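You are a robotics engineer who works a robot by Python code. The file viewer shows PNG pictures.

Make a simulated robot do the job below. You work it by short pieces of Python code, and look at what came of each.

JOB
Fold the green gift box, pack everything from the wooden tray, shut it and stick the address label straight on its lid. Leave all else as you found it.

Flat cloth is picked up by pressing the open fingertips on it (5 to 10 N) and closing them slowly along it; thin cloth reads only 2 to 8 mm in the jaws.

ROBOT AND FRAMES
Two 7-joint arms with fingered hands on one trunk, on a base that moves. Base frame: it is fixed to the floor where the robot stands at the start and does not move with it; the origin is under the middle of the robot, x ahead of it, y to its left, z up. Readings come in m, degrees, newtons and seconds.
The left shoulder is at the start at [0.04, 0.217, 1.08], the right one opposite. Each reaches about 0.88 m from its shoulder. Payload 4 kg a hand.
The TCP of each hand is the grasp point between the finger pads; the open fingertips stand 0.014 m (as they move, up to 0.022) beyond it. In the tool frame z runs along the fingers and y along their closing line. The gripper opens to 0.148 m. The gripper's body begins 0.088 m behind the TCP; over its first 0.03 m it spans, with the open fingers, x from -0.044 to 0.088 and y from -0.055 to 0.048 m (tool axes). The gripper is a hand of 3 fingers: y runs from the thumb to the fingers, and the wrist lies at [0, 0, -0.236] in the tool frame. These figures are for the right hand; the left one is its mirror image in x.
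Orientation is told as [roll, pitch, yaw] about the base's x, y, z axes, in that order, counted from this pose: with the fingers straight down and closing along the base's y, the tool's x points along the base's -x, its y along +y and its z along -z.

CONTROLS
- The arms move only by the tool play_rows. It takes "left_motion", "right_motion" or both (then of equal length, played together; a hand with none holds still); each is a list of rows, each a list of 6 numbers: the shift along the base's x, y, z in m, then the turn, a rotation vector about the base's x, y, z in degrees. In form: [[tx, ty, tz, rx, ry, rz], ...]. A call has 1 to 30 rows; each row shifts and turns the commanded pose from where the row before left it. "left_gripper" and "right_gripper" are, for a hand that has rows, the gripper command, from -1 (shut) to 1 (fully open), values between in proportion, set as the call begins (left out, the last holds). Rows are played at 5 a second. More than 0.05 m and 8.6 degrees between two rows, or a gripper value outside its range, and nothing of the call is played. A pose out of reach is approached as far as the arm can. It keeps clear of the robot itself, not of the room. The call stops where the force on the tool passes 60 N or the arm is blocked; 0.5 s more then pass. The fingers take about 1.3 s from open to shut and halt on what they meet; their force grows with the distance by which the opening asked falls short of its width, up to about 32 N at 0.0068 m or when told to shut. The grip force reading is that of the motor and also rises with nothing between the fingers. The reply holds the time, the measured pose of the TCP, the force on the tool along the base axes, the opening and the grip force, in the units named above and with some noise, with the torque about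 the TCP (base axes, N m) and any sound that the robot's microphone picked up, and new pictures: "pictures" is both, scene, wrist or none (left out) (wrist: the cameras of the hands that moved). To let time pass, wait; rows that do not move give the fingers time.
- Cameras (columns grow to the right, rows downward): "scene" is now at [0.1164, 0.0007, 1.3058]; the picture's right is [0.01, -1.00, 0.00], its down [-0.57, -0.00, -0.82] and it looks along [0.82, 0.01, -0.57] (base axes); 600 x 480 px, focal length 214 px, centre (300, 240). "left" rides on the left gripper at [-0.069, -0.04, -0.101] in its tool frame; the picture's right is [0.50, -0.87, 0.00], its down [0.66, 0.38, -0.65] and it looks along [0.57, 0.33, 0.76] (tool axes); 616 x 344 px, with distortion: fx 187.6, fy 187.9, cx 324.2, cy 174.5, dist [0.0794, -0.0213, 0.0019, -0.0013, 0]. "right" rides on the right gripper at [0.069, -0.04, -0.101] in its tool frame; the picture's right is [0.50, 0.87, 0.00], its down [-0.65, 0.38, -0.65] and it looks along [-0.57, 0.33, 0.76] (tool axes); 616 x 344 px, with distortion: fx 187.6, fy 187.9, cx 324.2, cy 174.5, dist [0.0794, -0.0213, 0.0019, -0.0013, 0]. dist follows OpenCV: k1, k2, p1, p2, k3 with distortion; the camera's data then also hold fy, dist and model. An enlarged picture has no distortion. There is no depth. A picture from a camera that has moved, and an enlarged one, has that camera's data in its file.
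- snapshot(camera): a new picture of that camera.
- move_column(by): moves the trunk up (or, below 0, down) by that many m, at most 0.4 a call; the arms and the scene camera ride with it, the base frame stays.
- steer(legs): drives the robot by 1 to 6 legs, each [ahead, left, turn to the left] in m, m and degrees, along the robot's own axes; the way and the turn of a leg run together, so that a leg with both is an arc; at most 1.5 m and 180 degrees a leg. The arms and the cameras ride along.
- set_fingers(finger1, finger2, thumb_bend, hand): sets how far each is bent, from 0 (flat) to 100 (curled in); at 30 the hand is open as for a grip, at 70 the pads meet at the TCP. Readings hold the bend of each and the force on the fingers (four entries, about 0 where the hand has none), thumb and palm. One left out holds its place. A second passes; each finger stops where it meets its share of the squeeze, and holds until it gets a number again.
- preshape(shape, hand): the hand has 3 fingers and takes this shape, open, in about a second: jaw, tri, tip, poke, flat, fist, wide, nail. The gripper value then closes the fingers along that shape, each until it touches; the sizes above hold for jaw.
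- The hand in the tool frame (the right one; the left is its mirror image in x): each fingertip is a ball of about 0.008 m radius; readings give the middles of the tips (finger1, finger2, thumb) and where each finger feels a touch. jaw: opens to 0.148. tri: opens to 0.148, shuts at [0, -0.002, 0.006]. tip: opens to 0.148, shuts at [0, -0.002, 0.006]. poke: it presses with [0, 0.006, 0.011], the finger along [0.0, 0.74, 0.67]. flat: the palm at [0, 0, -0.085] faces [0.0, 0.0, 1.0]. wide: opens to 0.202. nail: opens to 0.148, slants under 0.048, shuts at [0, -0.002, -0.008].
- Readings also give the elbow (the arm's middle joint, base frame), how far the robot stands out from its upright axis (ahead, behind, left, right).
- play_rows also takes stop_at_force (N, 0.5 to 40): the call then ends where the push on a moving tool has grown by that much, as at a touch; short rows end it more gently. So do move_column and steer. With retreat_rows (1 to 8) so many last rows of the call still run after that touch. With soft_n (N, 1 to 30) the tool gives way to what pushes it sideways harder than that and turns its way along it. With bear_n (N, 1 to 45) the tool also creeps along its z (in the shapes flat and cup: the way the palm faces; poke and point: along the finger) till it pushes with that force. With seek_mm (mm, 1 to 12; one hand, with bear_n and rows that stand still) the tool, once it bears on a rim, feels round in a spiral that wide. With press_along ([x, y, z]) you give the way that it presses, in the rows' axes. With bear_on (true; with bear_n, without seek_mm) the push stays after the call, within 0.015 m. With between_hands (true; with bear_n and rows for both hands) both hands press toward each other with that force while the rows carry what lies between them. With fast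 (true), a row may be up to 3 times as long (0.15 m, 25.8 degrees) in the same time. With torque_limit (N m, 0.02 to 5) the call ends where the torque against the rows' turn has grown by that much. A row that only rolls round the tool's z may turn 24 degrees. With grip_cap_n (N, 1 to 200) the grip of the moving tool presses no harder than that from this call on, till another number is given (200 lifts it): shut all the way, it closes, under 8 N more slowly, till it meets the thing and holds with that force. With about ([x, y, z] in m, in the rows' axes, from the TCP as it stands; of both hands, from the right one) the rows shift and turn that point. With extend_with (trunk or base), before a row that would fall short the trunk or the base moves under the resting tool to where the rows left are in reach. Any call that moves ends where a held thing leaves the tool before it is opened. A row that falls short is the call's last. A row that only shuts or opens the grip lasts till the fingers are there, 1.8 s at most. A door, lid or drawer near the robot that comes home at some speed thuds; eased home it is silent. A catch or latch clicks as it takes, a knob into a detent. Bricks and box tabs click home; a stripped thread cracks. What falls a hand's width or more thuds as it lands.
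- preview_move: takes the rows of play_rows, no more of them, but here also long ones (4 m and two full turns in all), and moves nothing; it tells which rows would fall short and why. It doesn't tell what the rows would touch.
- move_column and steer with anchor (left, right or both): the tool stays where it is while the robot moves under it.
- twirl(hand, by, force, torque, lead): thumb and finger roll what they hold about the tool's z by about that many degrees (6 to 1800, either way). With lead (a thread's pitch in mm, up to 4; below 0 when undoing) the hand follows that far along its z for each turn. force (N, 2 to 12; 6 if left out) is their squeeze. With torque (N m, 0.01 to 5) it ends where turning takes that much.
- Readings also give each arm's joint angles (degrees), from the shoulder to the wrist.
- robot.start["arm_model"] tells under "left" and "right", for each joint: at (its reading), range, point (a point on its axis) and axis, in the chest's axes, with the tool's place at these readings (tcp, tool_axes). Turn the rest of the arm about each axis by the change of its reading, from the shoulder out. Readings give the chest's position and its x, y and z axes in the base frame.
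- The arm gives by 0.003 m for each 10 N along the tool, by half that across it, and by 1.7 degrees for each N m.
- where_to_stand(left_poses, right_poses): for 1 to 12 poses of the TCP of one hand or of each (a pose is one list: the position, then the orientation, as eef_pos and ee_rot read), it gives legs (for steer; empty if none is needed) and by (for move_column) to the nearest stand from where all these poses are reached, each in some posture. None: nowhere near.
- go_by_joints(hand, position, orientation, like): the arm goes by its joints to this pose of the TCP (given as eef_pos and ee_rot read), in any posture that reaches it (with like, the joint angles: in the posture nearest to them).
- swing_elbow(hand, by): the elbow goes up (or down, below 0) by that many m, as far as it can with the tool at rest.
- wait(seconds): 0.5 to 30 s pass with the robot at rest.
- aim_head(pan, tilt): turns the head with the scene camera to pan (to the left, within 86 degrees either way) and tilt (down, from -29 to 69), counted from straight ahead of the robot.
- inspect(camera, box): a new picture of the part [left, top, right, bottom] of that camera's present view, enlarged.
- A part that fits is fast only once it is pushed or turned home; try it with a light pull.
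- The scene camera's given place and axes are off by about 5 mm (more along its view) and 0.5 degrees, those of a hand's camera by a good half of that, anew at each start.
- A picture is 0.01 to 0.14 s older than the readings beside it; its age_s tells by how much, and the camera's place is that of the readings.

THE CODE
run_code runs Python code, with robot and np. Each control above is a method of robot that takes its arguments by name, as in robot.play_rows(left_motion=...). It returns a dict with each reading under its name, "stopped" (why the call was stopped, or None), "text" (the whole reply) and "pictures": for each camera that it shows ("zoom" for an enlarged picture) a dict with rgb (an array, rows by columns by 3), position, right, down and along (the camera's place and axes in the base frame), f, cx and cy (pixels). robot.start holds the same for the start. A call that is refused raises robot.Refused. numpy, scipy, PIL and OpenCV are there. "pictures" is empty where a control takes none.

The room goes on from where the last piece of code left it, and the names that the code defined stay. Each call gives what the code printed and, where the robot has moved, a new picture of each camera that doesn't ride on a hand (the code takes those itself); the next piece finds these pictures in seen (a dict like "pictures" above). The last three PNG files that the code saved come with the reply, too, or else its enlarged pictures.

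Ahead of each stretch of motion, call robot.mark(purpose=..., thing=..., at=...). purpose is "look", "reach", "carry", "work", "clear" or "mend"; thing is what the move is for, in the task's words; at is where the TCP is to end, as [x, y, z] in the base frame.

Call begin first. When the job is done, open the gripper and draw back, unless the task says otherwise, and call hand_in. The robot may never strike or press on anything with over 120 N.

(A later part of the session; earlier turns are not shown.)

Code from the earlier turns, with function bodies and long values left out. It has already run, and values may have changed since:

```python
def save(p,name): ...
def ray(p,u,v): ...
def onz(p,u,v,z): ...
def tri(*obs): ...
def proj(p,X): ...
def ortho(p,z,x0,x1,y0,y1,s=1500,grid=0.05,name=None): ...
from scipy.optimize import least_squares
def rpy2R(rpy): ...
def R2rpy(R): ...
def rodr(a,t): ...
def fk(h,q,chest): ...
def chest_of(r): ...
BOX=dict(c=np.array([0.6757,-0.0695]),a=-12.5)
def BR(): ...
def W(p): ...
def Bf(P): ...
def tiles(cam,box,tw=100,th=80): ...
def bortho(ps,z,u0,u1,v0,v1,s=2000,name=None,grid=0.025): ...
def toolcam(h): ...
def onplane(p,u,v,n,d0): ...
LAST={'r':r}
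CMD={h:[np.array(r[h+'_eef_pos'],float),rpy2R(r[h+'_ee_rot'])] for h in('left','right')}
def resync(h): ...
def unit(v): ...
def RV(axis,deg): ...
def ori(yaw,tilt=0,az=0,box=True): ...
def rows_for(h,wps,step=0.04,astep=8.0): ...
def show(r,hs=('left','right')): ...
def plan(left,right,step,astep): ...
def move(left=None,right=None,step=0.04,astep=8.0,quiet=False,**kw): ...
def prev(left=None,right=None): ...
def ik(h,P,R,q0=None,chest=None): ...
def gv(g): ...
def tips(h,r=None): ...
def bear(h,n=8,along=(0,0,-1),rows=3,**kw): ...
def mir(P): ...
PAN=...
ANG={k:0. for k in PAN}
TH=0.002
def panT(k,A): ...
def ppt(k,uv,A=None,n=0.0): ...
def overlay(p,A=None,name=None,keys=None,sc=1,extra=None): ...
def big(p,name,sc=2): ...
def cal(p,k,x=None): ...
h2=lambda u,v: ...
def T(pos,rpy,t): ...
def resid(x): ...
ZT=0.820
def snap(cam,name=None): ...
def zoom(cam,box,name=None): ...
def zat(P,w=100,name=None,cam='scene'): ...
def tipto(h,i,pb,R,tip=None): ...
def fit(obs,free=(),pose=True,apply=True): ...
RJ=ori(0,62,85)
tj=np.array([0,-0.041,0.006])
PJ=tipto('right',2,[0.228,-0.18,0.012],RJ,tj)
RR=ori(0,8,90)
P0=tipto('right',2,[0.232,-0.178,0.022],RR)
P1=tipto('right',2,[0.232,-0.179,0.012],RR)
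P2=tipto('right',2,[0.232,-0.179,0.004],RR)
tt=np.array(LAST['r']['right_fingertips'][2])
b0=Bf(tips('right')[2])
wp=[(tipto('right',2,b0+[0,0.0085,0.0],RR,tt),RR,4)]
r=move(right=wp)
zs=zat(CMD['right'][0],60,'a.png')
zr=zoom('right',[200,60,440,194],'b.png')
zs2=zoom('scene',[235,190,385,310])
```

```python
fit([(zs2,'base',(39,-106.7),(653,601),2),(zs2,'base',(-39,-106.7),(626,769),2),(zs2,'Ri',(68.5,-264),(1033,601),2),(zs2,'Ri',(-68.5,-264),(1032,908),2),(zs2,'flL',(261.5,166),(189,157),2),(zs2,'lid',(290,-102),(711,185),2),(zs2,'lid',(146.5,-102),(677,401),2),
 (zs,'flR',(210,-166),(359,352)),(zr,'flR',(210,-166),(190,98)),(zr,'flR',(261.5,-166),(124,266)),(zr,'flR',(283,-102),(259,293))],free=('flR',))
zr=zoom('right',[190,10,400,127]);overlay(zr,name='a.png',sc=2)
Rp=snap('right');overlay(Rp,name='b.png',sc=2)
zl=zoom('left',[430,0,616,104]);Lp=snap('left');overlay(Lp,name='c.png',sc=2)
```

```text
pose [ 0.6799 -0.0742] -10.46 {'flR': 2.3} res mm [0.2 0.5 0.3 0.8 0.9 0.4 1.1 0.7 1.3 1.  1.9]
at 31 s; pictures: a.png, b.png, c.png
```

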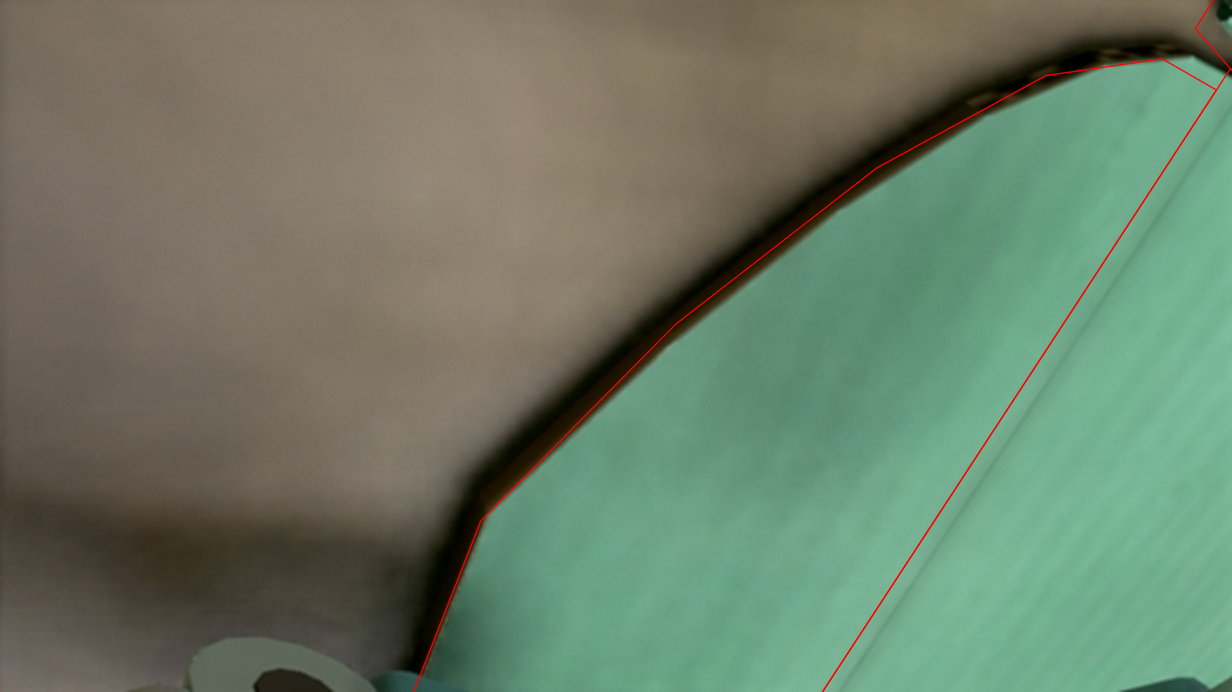

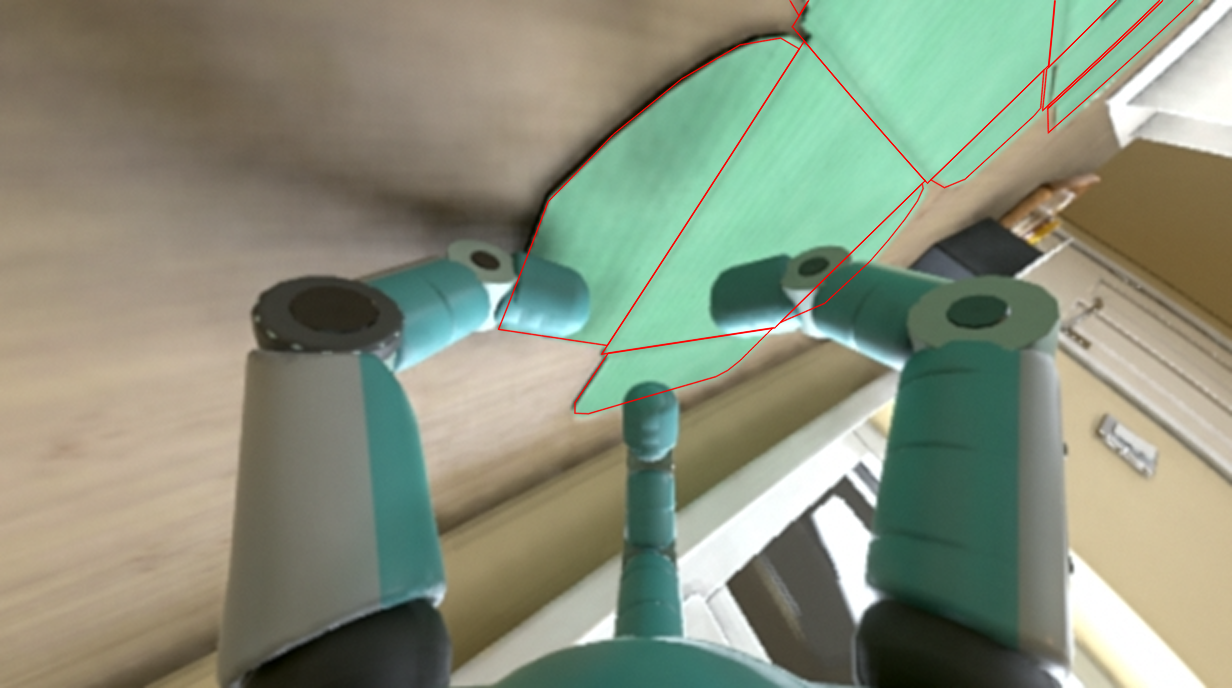

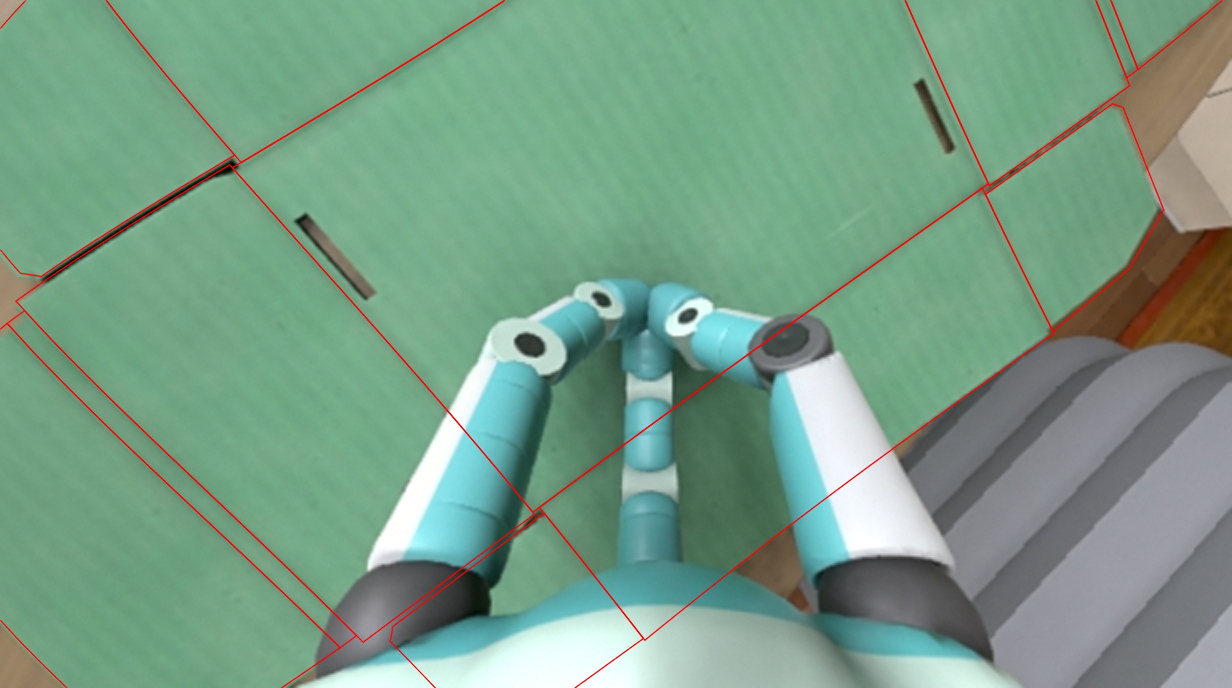

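```python
e1_=zoom('scene',[140,295,240,345],'a.png');e2_=zoom('scene',[330,285,455,335],'b.png')
T3=tiles('scene',[120,265,460,340])
im=bortho(T3,0.0,-0.27,0.02,-0.52,0.30,s=1500,name='c.png')
# ---- hand model
FB=(0.038,-0.125);L1,L2,L3=0.082,0.036,0.022
def finger_pts(tip,az,slant):
    e=np.array([np.cos(az),np.sin(az),0]);z=np.array([0,0,1.]);rt=tip@e;zt=tip[2]
    D=np.array([rt+L3*np.sin(slant),zt-L3*np.cos(slant)]);B0=np.array(FB);d=D-B0;n=min(np.linalg.norm(d),L1+L2-1e-4)
    a=np.arctan2(d[0],d[1])+np.arccos((L1**2+n**2-L2**2)/(2*L1*n));P=B0+L1*np.array([np.sin(a),np.cos(a)])
    return [q[0]*e+q[1]*z for q in(B0,P,D,np.array([rt,zt]))]
def jaw_tips(gap,h):
    r=0.008+gap/2;s=1 if h=='right' else -1
    return np.array([[s*r*.866,r*.5,.006],[-s*r*.866,r*.5,.006],[0,-r,.006]])
def hand_spheres(h,tp,slants=(0,0,0)):
    s=1 if h=='right' else -1;S=[]
    for i,(nm,az) in enumerate(zip(('f1','f2','th'),(90-60*s,90+60*s,-90))):
        q=finger_pts(np.array(tp[i],float),np.radians(az),np.radians(slants[i]))
        for j,(a,b,rad) in enumerate(zip(q[:-1],q[1:],(0.011,0.0095,0.0088))):
            for t in np.linspace(0,1,(10,6,4)[j])[1:]: S.append((nm+str(j+1) if not(j==2 and t==1) else nm+'tip',a+(b-a)*t,rad))
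        e=np.array([np.cos(np.radians(az)),np.sin(np.radians(az)),0])
        for z in(-0.105,-0.12): S.append(('body',e*0.036+[0,0,z],0.019))
    for z,rad in((-0.122,0.036),(-0.14,0.04),(-0.165,0.037),(-0.19,0.038),(-0.215,0.04),(-0.24,0.046)): S.append(('body',np.array([0,0,z]),rad))
    S.append(('cam',np.array([0.075*s,-0.043,-0.109]),0.019))
    for t in(0.45,0.7): S.append(('cam',np.array([0.075*s*t,-0.043*t,-0.12]),0.009))
    S.append(('cam',np.array([0.06*s,-0.035,-0.14]),0.006))
    return S
def poly_dist(P2,poly):
    poly=np.array(poly,float)/1e3;a=poly;b=np.roll(poly,-1,0);d=b-a
    t=np.clip(((P2[:,None]-a)*d).sum(-1)/(d*d).sum(-1),0,1);dist=np.linalg.norm(P2[:,None]-(a+t[...,None]*d),axis=-1).min(1)
    cr=d[:,0]*(P2[:,None,1]-a[:,1])-d[:,1]*(P2[:,None,0]-a[:,0]);ins=(cr>=0).all(1)|(cr<=0).all(1)
    return np.where(ins,0,dist)
def clear(h,P,R,tp,A=None,slants=(0,0,0),thr=0.008,other=None,table=True):
    S=hand_spheres(h,tp,slants);C=np.array([s[1] for s in S])@R.T+P;rad=np.array([s[2] for s in S]);Cb=Bf(C);out={}
    A={**ANG,**(A or {})}
    def add(k,d):
        for i in np.where(d<thr)[0]:
            key=S[i][0]+'-'+k;out[key]=min(out.get(key,99),int(round(d[i]*1000)))
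    for k in PAN:
        Rk,t=panT(k,A);Q=(Cb-t)@Rk
        add(k,np.hypot(poly_dist(Q[:,:2],PAN[k][3]),np.maximum(np.abs(Q[:,2]-TH/2)-TH/2,0))-rad)
    if table:
        e=(C[:,:2]-EDGE[0])@EDGE[1];add('table',np.hypot(np.minimum(e,0),np.maximum(Cb[:,2],0))-rad)
    if other:
        S2=hand_spheres(*other[2:]);C2=np.array([s[1] for s in S2])@other[1].T+other[0];r2=np.array([s[2] for s in S2])
        add('other',(np.linalg.norm(C[:,None]-C2,axis=-1)-r2).min(1)-rad-0.01)
    return out
```

```text
at 31 s; pictures: a.png, b.png, c.png
```

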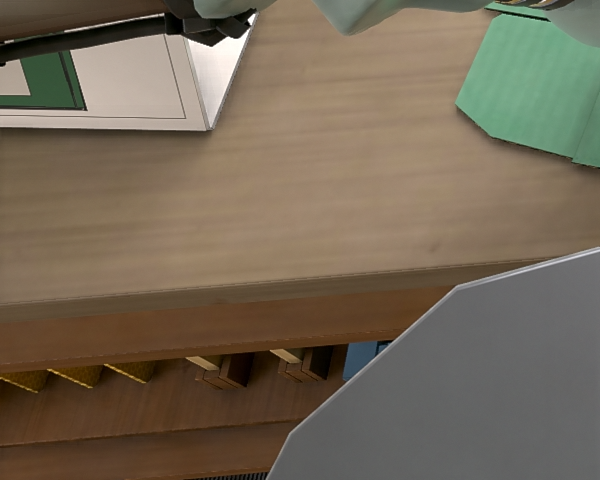

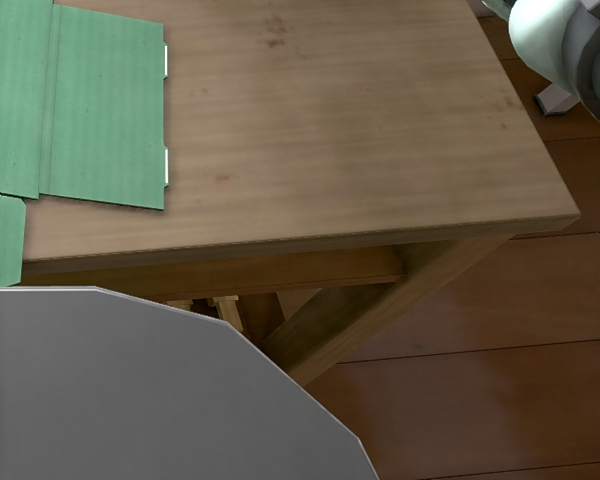

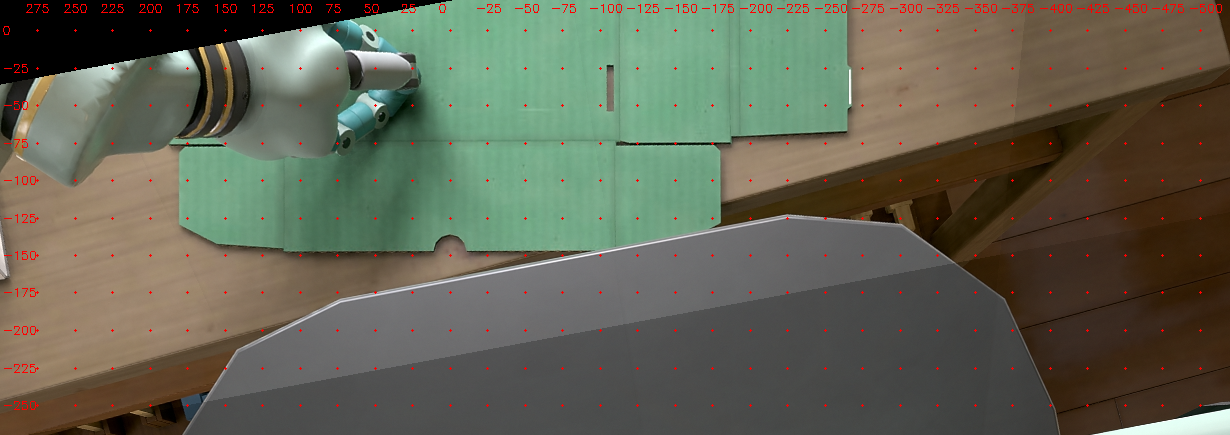

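```python
E=np.array([onz(e1_,0,305,ZT),onz(e1_,540,260,ZT),onz(e2_,25,262,ZT),onz(e2_,575,215,ZT)]);print(E)
k,b=np.polyfit(E[:,1],E[:,0],1);AT=np.degrees(np.arctan(-k));print(k,b,AT,E[:,0]-(k*E[:,1]+b))
EDGE=(np.array([b,0.]),np.array([np.cos(np.radians(AT)),np.sin(np.radians(AT))]))
yc=-0.20;ct=np.array([k*yc+b,yc])+EDGE[1]*0.043;print('target',ct)
rob=ct-EDGE[1]*0.45;print('robot',rob,LAST['r']['robot x, y, heading'])
RL2=ori(-90)
print(ik('left',W([-0.025,0,0.04]),RL2)[:2])
prev(left=[(CMD['left'][0]+[0,0,0.04],ori(-20,20,-45)),(W([-0.025,0,0.04]),RL2)])
```

```text
[[ 0.4875  0.3124  0.82  ]
 [ 0.5079  0.0678  0.82  ]
 [ 0.5329 -0.2323  0.82  ]
 [ 0.5624 -0.5784  0.82  ]]
-0.08407606111577563 0.5136146170747574 4.805900768867592 [ 0.0001 -0.     -0.0003  0.0002]
target [ 0.5733 -0.1964]
robot [ 0.1249 -0.2341] [0.2185, -0.1274, 0.2]
(array([  84.5303,   19.5643, -109.9472,  103.4324, -124.5582,   83.2414,
       -127.9128]), np.float64(1.0057294338354715e-05))
every row is in reach
left fingertips at the last pose, as now bent (base frame): [[0.656, -0.076, 0.852], [0.659, -0.068, 0.852], [0.649, -0.07, 0.853]]
at 31 s; pictures: scene
```

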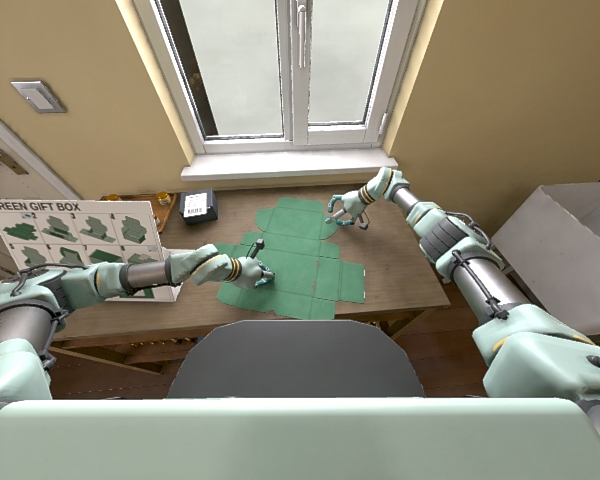

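```python
robot.mark(purpose='reach',thing='base of the green gift box',at=W([-0.017,0,0.035]).round(3).tolist())
r=move(left=[(CMD['left'][0]+[0,0,0.025],None,2)],right=[(CMD['right'][0]+[0,-0.01,0.03],None,2)],quiet=True)
RJ=ori(0,55,75)
r=move(left=[(W([-0.02,0.01,0.06]),ori(-40,18,-45),6),(W([-0.017,0,0.04]),RL2,7)],right=[(W([0.21,-0.20,0.11]),RJ,13)],left_gripper=gv(0.08))
x_,y_,hd=r['robot x, y, heading'];d=RV([0,0,1],-hd)@np.r_[rob-[x_,y_],0]
print(d)
r=robot.steer(legs=[[float(d[0]),float(d[1]),float(AT-hd)]],anchor='left');LAST['r']=r;resync('right');show(r)
print(r['robot x, y, heading'],r['left_fingertips'])
zs2=zoom('scene',[170,160,390,320]);overlay(zs2,name='a.png',sc=2)
```

```text
t 36.3 stopped: None
  > left joints allow a turn about the tool's z of: [50.0, -330.0]
  > right joints allow a turn about the tool's z of: [80.0, -260.0]
left box mm [-16.5  -1.5  36.8] W [ 0.6634 -0.0727  0.8568] err [ 0.2 -1.6 -3.2] rot [-0.4, 0.1, -100.3] F(box) [ 0.3 -0.8  0.1] gap 0.0801 gf 0.1 ff [0.0, 0.1, 0.0, 0.1, 0.0, 0.0]
   q [87.2, 17.9, -113.7, 101.9, -120.7, 79.0, -126.5] elbow [0.6142, 0.1774, 1.2091]
right box mm [ 208.5 -200.6  109.6] W [ 0.8485 -0.3093  0.9296] err [-1.6 -0.3 -0.4] rot [53.9, -12.3, -16.6] F(box) [0.6 0.5 0.2] gap 0.041 gf 0.1 ff [0.0, 0.0, 0.1, 0.1, 0.0, 0.1]
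   q [48.3, 40.1, -44.8, 75.5, -100.1, 67.1, 92.2] elbow [0.4902, -0.5574, 1.0622]
[-0.094  -0.1064  0.    ]
t 40.1 stopped: None
left box mm [-15.5  -0.3  37.9] W [ 0.6646 -0.0717  0.8579] err [ 1.4 -0.6 -2.1] rot [-0.3, 0.5, -100.0] F(box) [-0.1  0.3  1.2] gap 0.0801 gf 0.0 ff [0.0, 0.0, 0.0, 0.0, 0.0, 0.0]
   q [88.0, 20.8, -114.8, 81.2, -109.8, 76.5, -155.9] elbow [0.4908, 0.1175, 1.2157]
right box mm [ 144.8 -270.9  111.8] W [ 0.7731 -0.3669  0.9318] err [0. 0. 0.] rot [53.9, -12.2, -11.9] F(box) [ 1.5 -0.1 -1.2] gap 0.041 gf 0.0 ff [0.0, 0.0, 0.0, 0.1, 0.0, 0.0]
   q [48.3, 40.2, -44.8, 75.6, -100.1, 67.1, 92.3] elbow [0.4393, -0.6468, 1.0608]
[0.1302, -0.2325, 4.9] [[-0.041, 0.0236, 0.0064], [0.0415, 0.024, 0.0066], [-0.0005, -0.0488, 0.0067]]
at 40 s; pictures: scene, a.png
```

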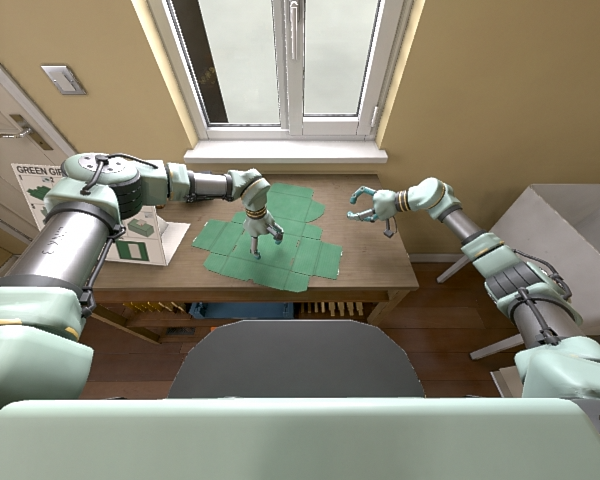

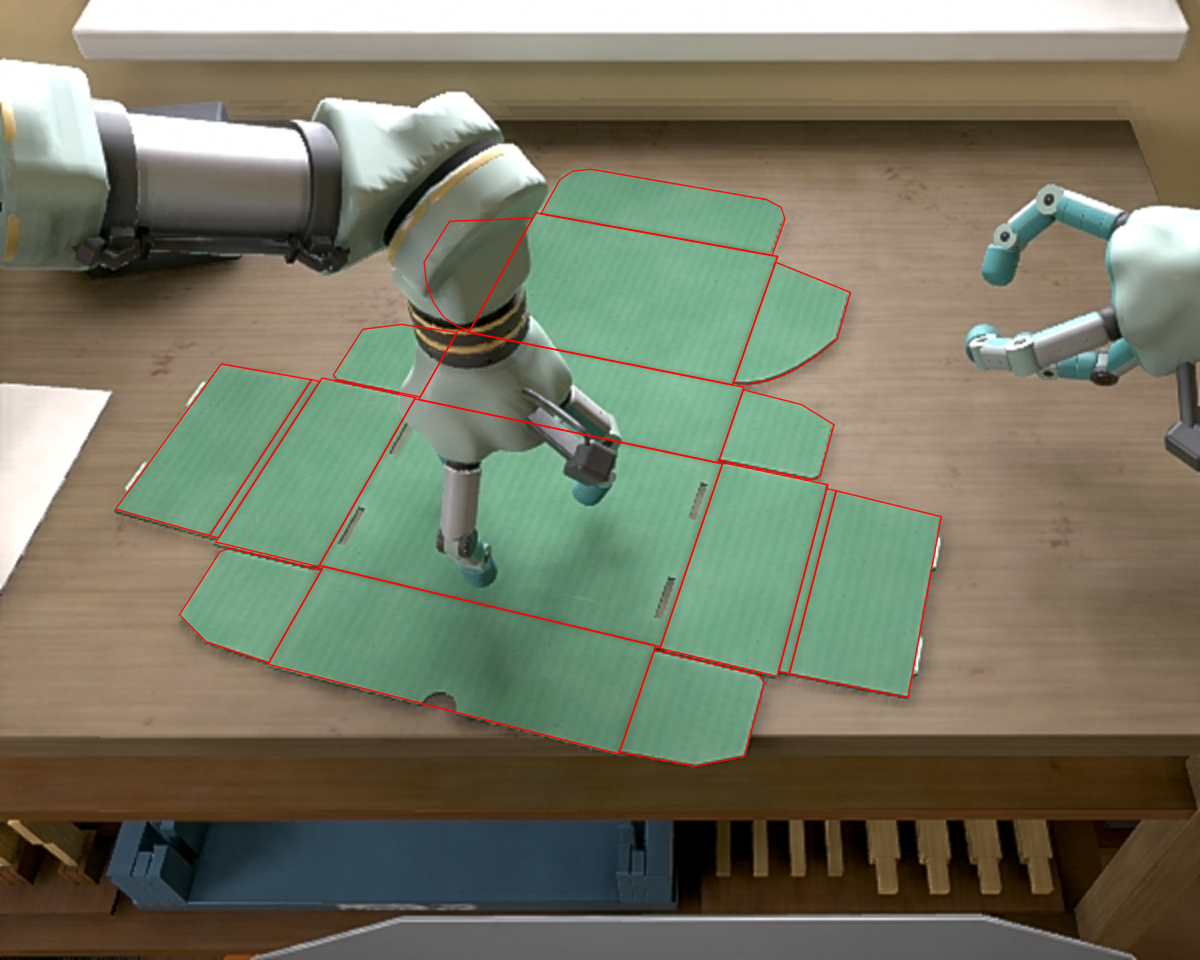

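```python
robot.mark(purpose='carry',thing='green gift box blank',at=[float(round(v,3)) for v in np.r_[ct-EDGE[1]*0.017,0.836]])
r=move(left=[(W([-0.017,0,0.02]),RL2,2),(W([-0.017,0,0.010]),RL2,4)],stop_at_force=4)
print(Bf(tips('left'))*1000)
pb=Bf(CMD['left'][0]);Rb=BR().T@RL2
old=dict(BOX);BOX.update(c=ct.copy(),a=AT)
p0=CMD['left'][0].copy();R0_=CMD['left'][1]
r=move(left=[(p0,R0_,3),(W(pb),BR()@Rb,14)],bear_n=9,press_along=[0,0,-1],bear_on=True)
print(Bf(tips('left'))*1000)
zs2=zoom('scene',[190,180,410,356]);overlay(zs2,name='a.png',sc=2)
Lp=snap('left');overlay(Lp,name='b.png',sc=2)
```

```text
t 41.9 stopped: stopped in row 4 (left hand): the force on the tool changed by as much as was asked; the commanded pose now lies on the row's line, as far along as the tool got
  > left joints allow a turn about the tool's z of: [10.0, -350.0]
  > stopped in row 4 (left hand): the force on the tool changed by as much as was asked; the commanded pose now lies on the row's line, as far along as the tool got
left box mm [-13.8   2.4  17.3] W [ 0.6668 -0.0693  0.8373] err [0. 0. 0.] rot [-0.2, 0.3, -100.0] F(box) [-2.  -0.5  1.8] gap 0.0801 gf 0.1 ff [1.4, 0.1, 0.1, 0.1, 0.0, 0.1]
   q [85.9, 20.3, -115.0, 79.3, -110.2, 74.8, -156.0] elbow [0.4952, 0.1151, 1.2049]
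[[  9.3167 -38.147   11.5069]
 [  9.2584  44.4556  11.6373]
 [-62.6055   1.5865  10.7679]]
t 46.0 stopped: None
  > left joints allow a turn about the tool's z of: [70.0, -310.0]
left box mm [-13.1   1.3  17.4] W [ 0.5601 -0.1962  0.8374] err [0. 0. 0.] rot [0.8, 0.0, -85.0] F(box) [1.9 2.5 8.9] gap 0.0812 gf 0.1 ff [4.0, 4.9, 0.0, 0.0, 0.1, 0.0]
   q [83.9, 10.9, -113.3, 99.1, -124.1, 79.2, -110.3] elbow [0.5104, 0.058, 1.187]
[[ 11.7    -41.2153  12.444 ]
 [ 11.9138  44.0859  12.251 ]
 [-61.8155   0.6359  10.0193]]
at 46 s; pictures: scene, a.png, b.png
```

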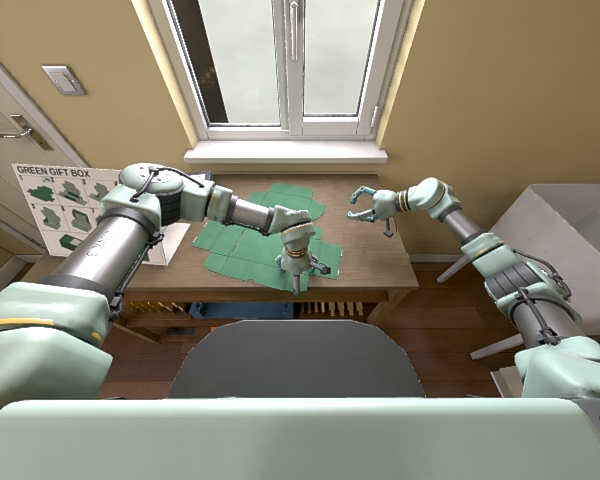

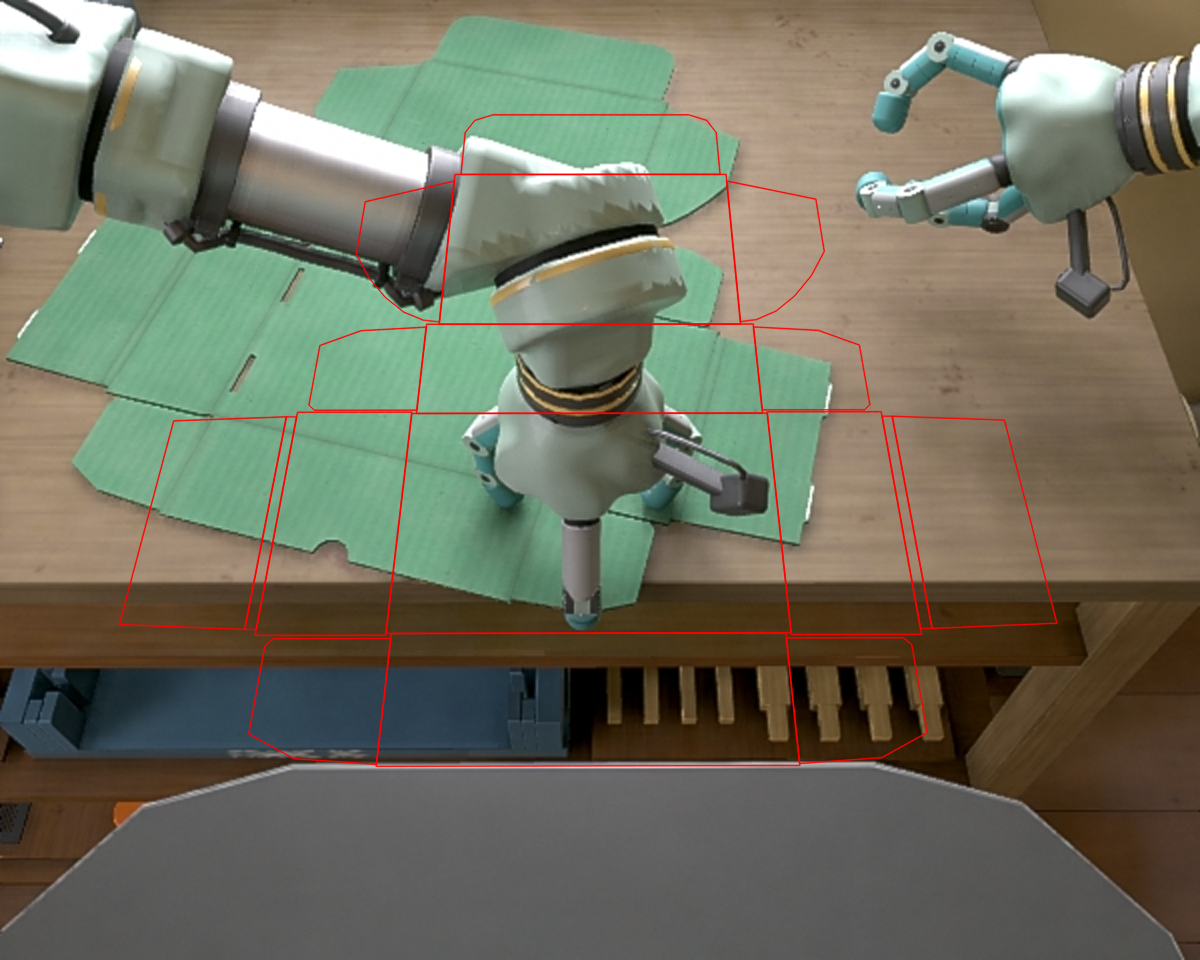

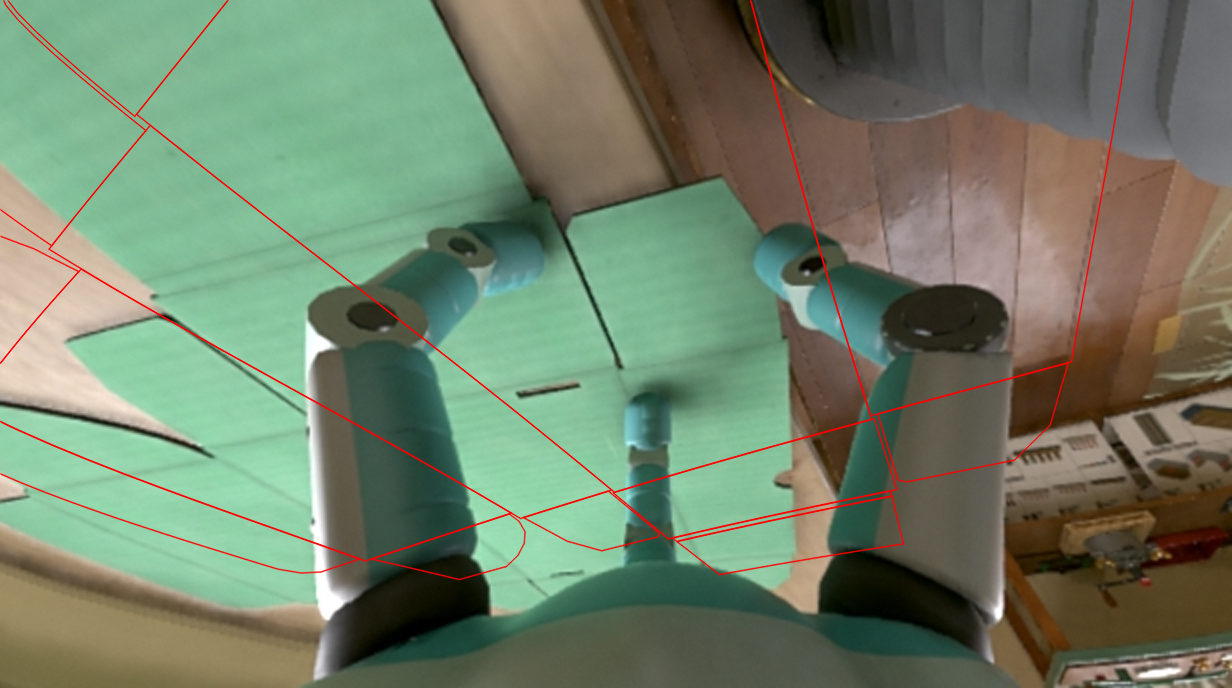

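```python
BOX.update(old)
fit([(zs2,'base',(39,106.7),(293,284),2),(zs2,'base',(-39,106.7),(243,373),2),(zs2,'Ri',(68.5,-264),(829,362),2),(zs2,'Ri',(-68.5,-264),(800,542),2),(zs2,'flL',(261.5,166),(336,70),2),(zs2,'Li',(-68.5,264),(7,358),2),(Lp,'base',(-74,-110.5),(621,368),2),(Lp,'eFR',(-130,-180),(722,177),2),(Lp,'F',(-147,-110.5),(788,340),2)])
def edge_u(v):
    a=W([0,v,0])[:2];d=BR()[:2,0];return -((a-EDGE[0])@EDGE[1])/(d@EDGE[1])
print([(v,round(edge_u(v),4)) for v in(-0.08,-0.1,-0.11,-0.15)], (W([-.147,-.11,0])[:2]-EDGE[0])@EDGE[1])
overlay(Lp,name='a.png',sc=2)
tn=np.array(LAST['r']['right_fingertips']);print(tn)
RF=ori(30,33,0)
def arcF(th,rad,off): return np.array([-0.074-rad*np.cos(np.radians(th))-off*np.sin(np.radians(th)),0,0.001+rad*np.sin(np.radians(th))-off*np.cos(np.radians(th))])
PLh=W([0.03,0.05,0.017]);RLh=ori(-85)
for th,rad,off,tl in[(0,0.074,0.016,36),(0,0.074,0.0098,36),(15,0.070,0.0098,34),(30,0.062,0.0098,30),(60,0.058,0.0098,25),(90,0.058,0.0098,20),(118,0.058,0.0098,12)]:
    Rk=ori(30,tl,0);P=tipto('right',0,arcF(th,rad,off)+[0,-0.103,0],Rk,tn[0])
    q,e,pts=ik('right',P,Rk)
    print(th,clear('right',P,Rk,tn,{'F':th},(70,70,70),other=(PLh,RLh,'left',jaw_tips(0.04,'left'))),clear('left',PLh,RLh,jaw_tips(0.04,'left'),{'F':th}),q.round(0),round(e,4),pts[5])
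```

```text
pose [ 0.6794 -0.0732] -10.13 {} res mm [1.  0.4 0.6 1.3 1.3 1.8 2.2 1.8 0.9]
[(-0.08, np.float64(-0.1433)), (-0.1, np.float64(-0.1379)), (-0.11, np.float64(-0.1353)), (-0.15, np.float64(-0.1246))] -0.011346463255508607
[[ 0.0254  0.0143 -0.0081]
 [-0.0247  0.0148 -0.0083]
 [ 0.0003 -0.0287 -0.0078]]
0 {'f1tip-F': 6, 'f23-F': 4, 'f2tip-F': 0, 'th3-eFR': 4, 'thtip-eFR': 0, 'f1tip-table': 2, 'f23-table': 6, 'f2tip-table': 2, 'th3-table': 6, 'thtip-table': 2} {'f13-base': 8, 'f1tip-base': 0, 'f23-base': 8, 'f2tip-base': 0, 'th3-base': 8, 'thtip-base': 0, 'f1tip-table': 2, 'f2tip-table': 2, 'thtip-table': 2} [  81.  -11. -128.  103. -164.  104.  172.] 0.0015 [ 0.4111 -0.1249  1.0085]
0 {'f13-F': 5, 'f1tip-F': 0, 'f2tip-F': 6, 'f13-eFR': 7, 'f1tip-eFR': 3, 'thtip-eFR': 6, 'f1tip-table': 2, 'thtip-table': 8} {'f13-base': 8, 'f1tip-base': 0, 'f23-base': 8, 'f2tip-base': 0, 'th3-base': 8, 'thtip-base': 0, 'f1tip-table': 2, 'f2tip-table': 2, 'thtip-table': 2} [  82.  -11. -128.  104. -164.  105.  172.] 0.0012 [ 0.4103 -0.1256  1.0144]
15 {'f13-F': 4, 'f1tip-F': 0, 'f13-eFR': 6, 'f1tip-eFR': 3, 'f13-table': 7, 'f1tip-table': 3} {'f13-base': 8, 'f1tip-base': 0, 'f23-base': 8, 'f2tip-base': 0, 'th3-base': 8, 'thtip-base': 0, 'f1tip-table': 2, 'f2tip-table': 2, 'thtip-table': 2} [  83.   -8. -124.  106. -164.  106.  169.] 0.0 [ 0.4179 -0.1308  1.0346]
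30 {'f13-F': 5, 'f1tip-F': 0, 'f13-eFR': 7, 'f1tip-eFR': 3} {'f13-base': 8, 'f1tip-base': 0, 'f23-base': 8, 'f2tip-base': 0, 'th3-base': 8, 'thtip-base': 0, 'f1tip-table': 2, 'f2tip-table': 2, 'thtip-table': 2} [  81.   -3. -117.  106. -164.  107.  160.] 0.0 [ 0.4436 -0.1354  1.0552]
60 {'f13-F': 6, 'f1tip-F': -1, 'f1tip-eFR': 3} {'f13-base': 8, 'f1tip-base': 0, 'f23-base': 8, 'f2tip-base': 0, 'th3-base': 8, 'thtip-base': 0, 'f1tip-table': 2, 'f2tip-table': 2, 'thtip-table': 2} [  77.    3. -105.  104. -164.  111.  145.] 0.0 [ 0.4828 -0.1425  1.0849]
90 {'f13-F': 6, 'f1tip-F': -1, 'f1tip-eFR': 2, 'f21-other': -2, 'f22-other': 2} {'f13-base': 8, 'f1tip-base': 0, 'f23-base': 8, 'f2tip-base': 0, 'th3-base': 8, 'thtip-base': 0, 'f1tip-table': 2, 'f2tip-table': 2, 'thtip-table': 2} [  75.    6.  -97.   98. -160.  110.  134.] 0.0 [ 0.5291 -0.1507  1.1028]
118 {'f13-F': 5, 'f1tip-F': -1, 'f13-eFR': 7, 'f1tip-eFR': 2, 'f21-other': -18, 'f22-other': -7} {'f13-base': 8, 'f1tip-base': 0, 'f23-base': 8, 'f2tip-base': 0, 'th3-base': 8, 'thtip-base': 0, 'f1tip-table': 2, 'f2tip-table': 2, 'thtip-table': 2} [  75.    7.  -93.   88. -149.  104.  125.] 0.0 [ 0.5882 -0.1613  1.1055]
at 46 s; pictures: a.png
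```

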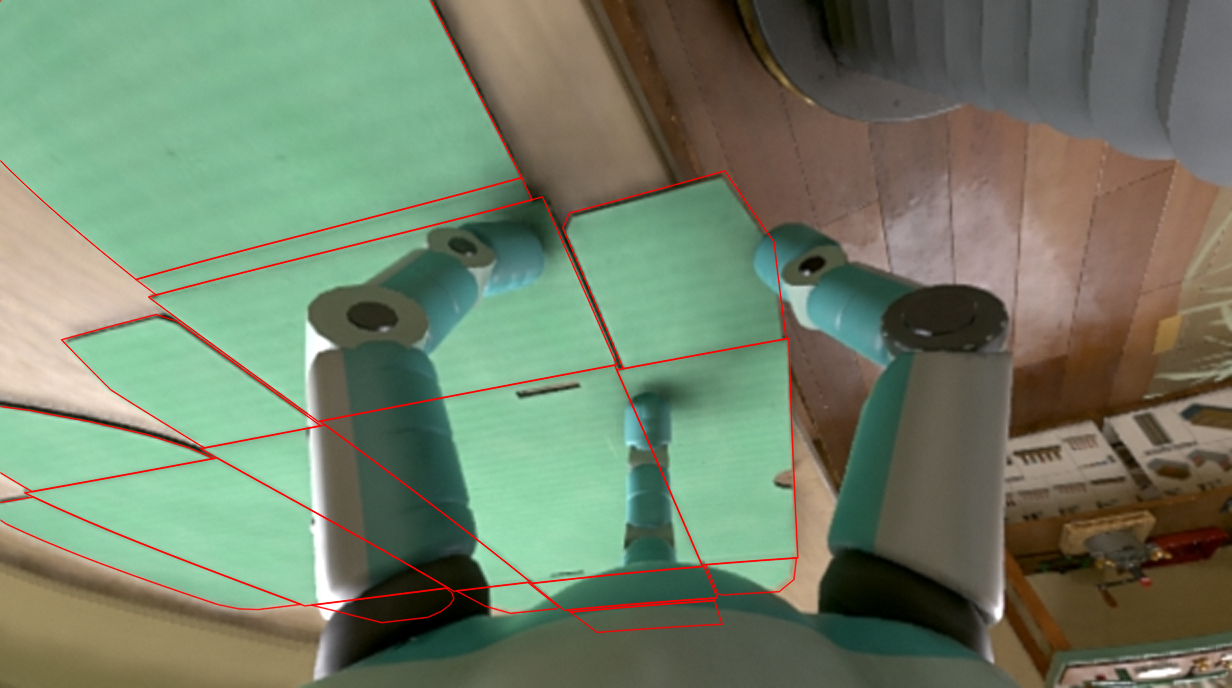

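```python
TC={'left':np.array([[-0.0046,0.0028,0.0064],[0.005,0.0029,0.0062],[-0.0003,-0.0057,0.005]]),'right':np.array([[0.0046,0.0028,0.0064],[-0.005,0.0029,0.0062],[0,-0.0057,0.005]])}
RLd=ori(-60,22,30);RRd=ori(15,20,-15)
PLd=tipto('left',2,[0.088,0.193,0.02],RLd,TC['left'][2]);PRd=tipto('right',0,[0.085,-0.215,0.02],RRd,TC['right'][0])
for h,P,R in(('left',PLd,RLd),('right',PRd,RRd)):
    q,e,pts=ik(h,P,R);print(q.round(0),round(e,4),pts[3],pts[5],clear(h,P-[0,0,0.0115],R,TC[h]))
robot.mark(purpose='mend',thing='back edges of the side walls of the green gift box',at=PLd.round(3).tolist())
LAST['r']=robot.preshape(shape='jaw',hand='right')
pl=CMD['left'][0];pr=CMD['right'][0]
r=move(left=[(pl+[0,0,0.03],None,2),(PLd+[-0.03,-0.03,0.04],RLd,10),(PLd,RLd,4)],right=[(pr+[0,0,0.01],None,2),(PRd+[0,-0.01,0.05],RRd,10),(PRd,RRd,4)],left_gripper=-1,right_gripper=-1)
print(Bf(tips('left'))*1000,Bf(tips('right'))*1000)
Lp=snap('left');overlay(Lp,name='a.png',sc=2)
Rp=snap('right');overlay(Rp,name='b.png',sc=2)
```

```text
[  81.   27. -110.   55. -118.   60. -142.] 0.0 [0.4752 0.1491 1.1763] [0.72   0.0728 1.0652] {'f1tip-eBL': 7, 'thtip-eBL': 6, 'thtip-L': 7, 'f1tip-table': 2, 'f2tip-table': 2, 'th3-table': 6, 'thtip-table': 0}
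[  70.   19.  -89.   82. -160.  101.  125.] 0.0 [ 0.5302 -0.5124  1.1172] [ 0.6547 -0.2669  1.0693] {'f1tip-Ri': 7, 'f13-table': 7, 'f1tip-table': 0, 'f2tip-table': 3, 'thtip-table': 4}
t 51.7 stopped: None
  > left joints allow a turn about the tool's z of: [30.0, -340.0]
  > right joints allow a turn about the tool's z of: [50.0, -330.0]
left box mm [ 87.9 194.7  21.1] W [0.8001 0.103  0.8411] err [-3.   0.2 -5.7] rot [21.3, 0.3, -70.3] F(box) [-0.2 -0.1  0.3] gap 0.0001 gf 32.2 ff [0.0, 0.0, 0.1, 0.1, 0.0, 0.0]
   q [81.8, 26.6, -112.4, 56.6, -116.9, 58.8, -140.7] elbow [0.4744, 0.153, 1.183]
right box mm [  87.5 -212.8   26.6] W [ 0.7281 -0.2981  0.8466] err [ 0.3  3.  -1.3] rot [-10.4, -17.3, 6.6] F(box) [ 0.2 -0.5 -0.3] gap 0.0277 gf 0.0 ff [0.0, 0.0, 0.0, 0.1, 0.1, 0.0]
   q [76.4, 19.1, -100.0, 83.5, -149.9, 92.7, 134.3] elbow [0.5379, -0.5087, 1.1526]
[[ 94.9409 194.6237  17.2394]
 [ 90.718  202.3406  18.2124]
 [ 86.5518 193.7494  14.4649]] [[  71.9928 -208.3343   14.3995]
 [ 104.948  -196.1687   24.9043]
 [  95.4593 -235.5838   25.2709]]
at 52 s; pictures: scene, a.png, b.png
```

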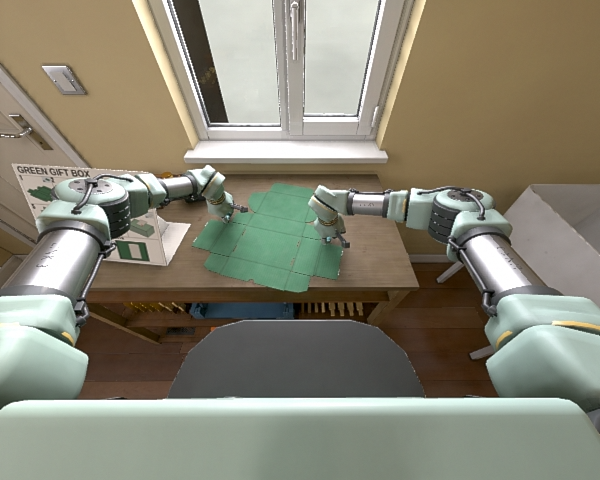

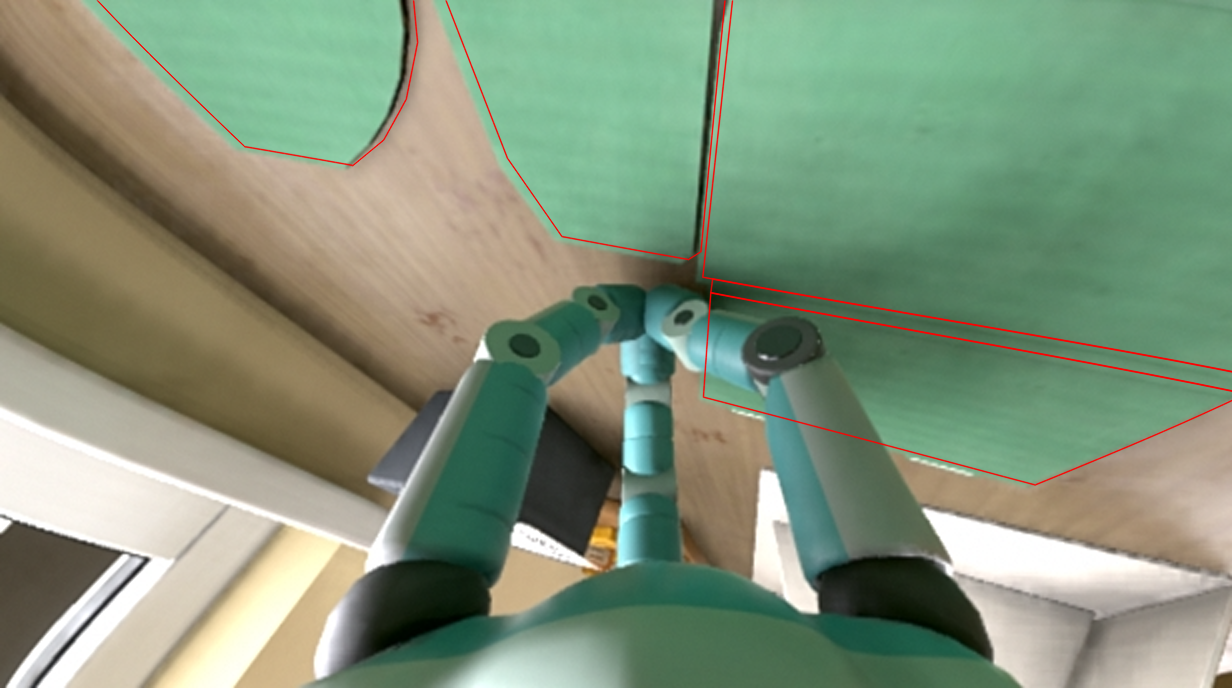

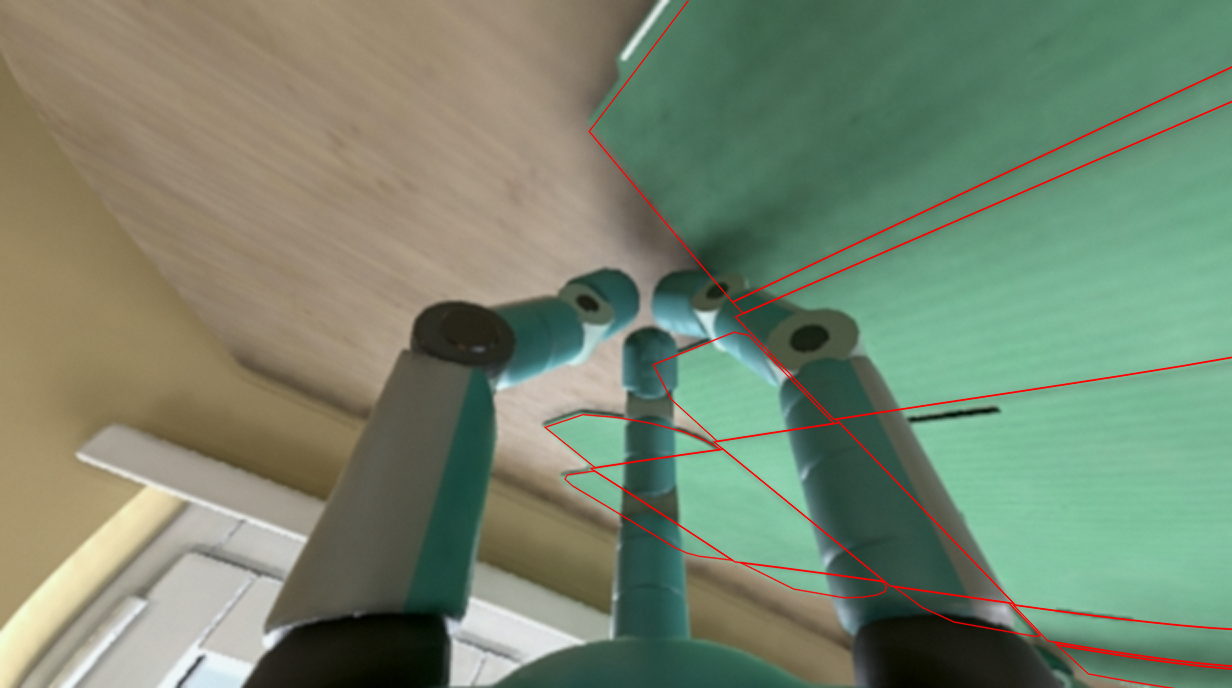

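```python
resync('left');resync('right')
robot.mark(purpose='reach',thing='back edges of the side walls of the green gift box',at=(PLd-[0,0,0.012]).round(3).tolist())
r=robot.play_rows(left_motion=[[0]*6]*6,right_motion=[[0]*6]*6,right_gripper=-1,bear_n=2.5,press_along=[0,0,-1]);LAST['r']=r;resync('left');resync('right');show(r)
print(Bf(tips('left'))*1000,Bf(tips('right'))*1000)
```

```text
t 53.9 stopped: None
  > left joints allow a turn about the tool's z of: [30.0, -340.0]
  > right joints allow a turn about the tool's z of: [50.0, -330.0]
left box mm [ 88.3 195.2  15.2] W [0.8006 0.1034 0.8352] err [0. 0. 0.] rot [21.3, 0.2, -70.3] F(box) [0.5 0.9 0.9] gap 0.0001 gf 32.0 ff [0.0, 0.0, 0.0, 0.1, 0.0, 0.0]
   q [81.2, 26.3, -112.3, 55.9, -116.9, 58.3, -140.5] elbow [0.472, 0.1521, 1.1784]
right box mm [  87.8 -214.1   20. ] W [ 0.7281 -0.2994  0.84  ] err [0. 0. 0.] rot [-10.3, -17.3, 6.6] F(box) [0.4 0.3 0.2] gap 0.0 gf 31.7 ff [0.0, 0.1, 0.0, 0.0, 0.0, 0.0]
   q [75.7, 19.0, -100.1, 82.9, -150.3, 92.1, 134.5] elbow [0.5376, -0.5103, 1.1474]
[[ 95.3661 195.0996  11.3456]
 [ 91.1424 202.8179  12.3033]
 [ 87.4702 194.2699   9.0619]] [[  85.418  -213.3573   12.7177]
 [  94.0641 -210.749    14.9966]
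 [  90.7773 -218.2749   15.9171]]
at 54 s; pictures: scene
```

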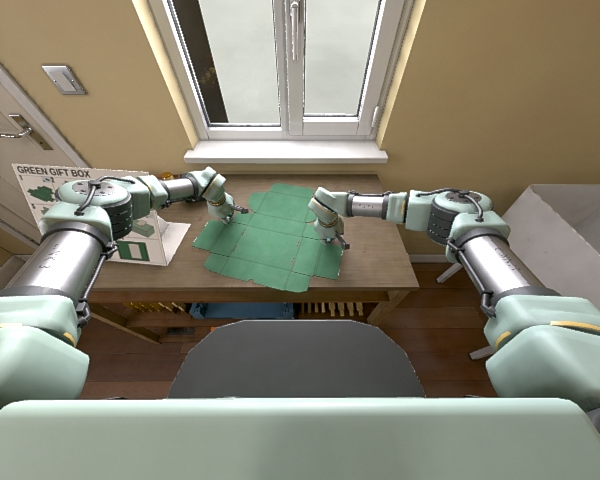

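```python
old=dict(BOX)
tl=Bf(tips('left'))[2];tr=Bf(tips('right'))[0]
pbL=Bf(CMD['left'][0])+np.r_[[0.0805,0.1858]-tl[:2],0];pbR=Bf(CMD['right'][0])+np.r_[[0.076,-0.212]-tr[:2],0]
RbL=BR().T@CMD['left'][1];RbR=BR().T@CMD['right'][1]
wl=[(CMD['left'][0],None,2),(W(pbL),None,3)];wr=[(CMD['right'][0],None,2),(W(pbR),None,3)]
for f in np.linspace(0,1,19)[1:]:
    BOX.update(c=old['c']+(ct-old['c'])*f,a=old['a']+(AT-old['a'])*f)
    wl.append((W(pbL),BR()@RbL,1));wr.append((W(pbR),BR()@RbR,1))
robot.mark(purpose='carry',thing='green gift box blank',at=wl[-1][0].round(3).tolist())
r=move(left=wl,right=wr,bear_n=2.5,press_along=[0,0,-1])
print(Bf(tips('left'))*1000,Bf(tips('right'))*1000)
zs2=zoom('scene',[180,180,400,356]);overlay(zs2,name='a.png',sc=2)
Lp=snap('left');overlay(Lp,name='b.png',sc=2)
Rp=snap('right');overlay(Rp,name='c.png',sc=2)
```

```text
t 59.1 stopped: None
  > left joints allow a turn about the tool's z of: [110.0, -280.0]
  > right joints allow a turn about the tool's z of: [60.0, -330.0]
left box mm [ 81.1 186.3  16.6] W [ 0.6385 -0.004   0.8366] err [0. 0. 0.] rot [21.5, 0.3, -55.3] F(box) [0.6 0.8 3.1] gap 0.0001 gf 32.2 ff [0.0, 0.0, 0.1, 0.0, 0.0, 0.1]
   q [86.0, 28.8, -120.0, 103.3, -147.3, 81.5, -85.3] elbow [0.4676, 0.1654, 1.202]
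right box mm [  78.5 -213.1   16.2] W [ 0.6694 -0.4022  0.8362] err [0. 0. 0.] rot [-10.4, -17.5, 21.2] F(box) [0.8 1.1 3.2] gap 0.0 gf 31.6 ff [0.0, 0.1, 0.0, 0.0, 0.0, 0.1]
   q [74.4, 39.9, -102.8, 106.2, -154.8, 85.0, 128.0] elbow [0.4895, -0.634, 1.1541]
[[ 88.5683 185.838   12.7017]
 [ 83.4286 192.9172  12.9193]
 [ 80.3167 185.3757  10.4573]] [[  76.624  -211.9544    9.0071]
 [  84.888  -209.8223   11.2187]
 [  80.7955 -219.3458   12.9079]]
at 59 s; pictures: scene, a.png, b.png, c.png
```

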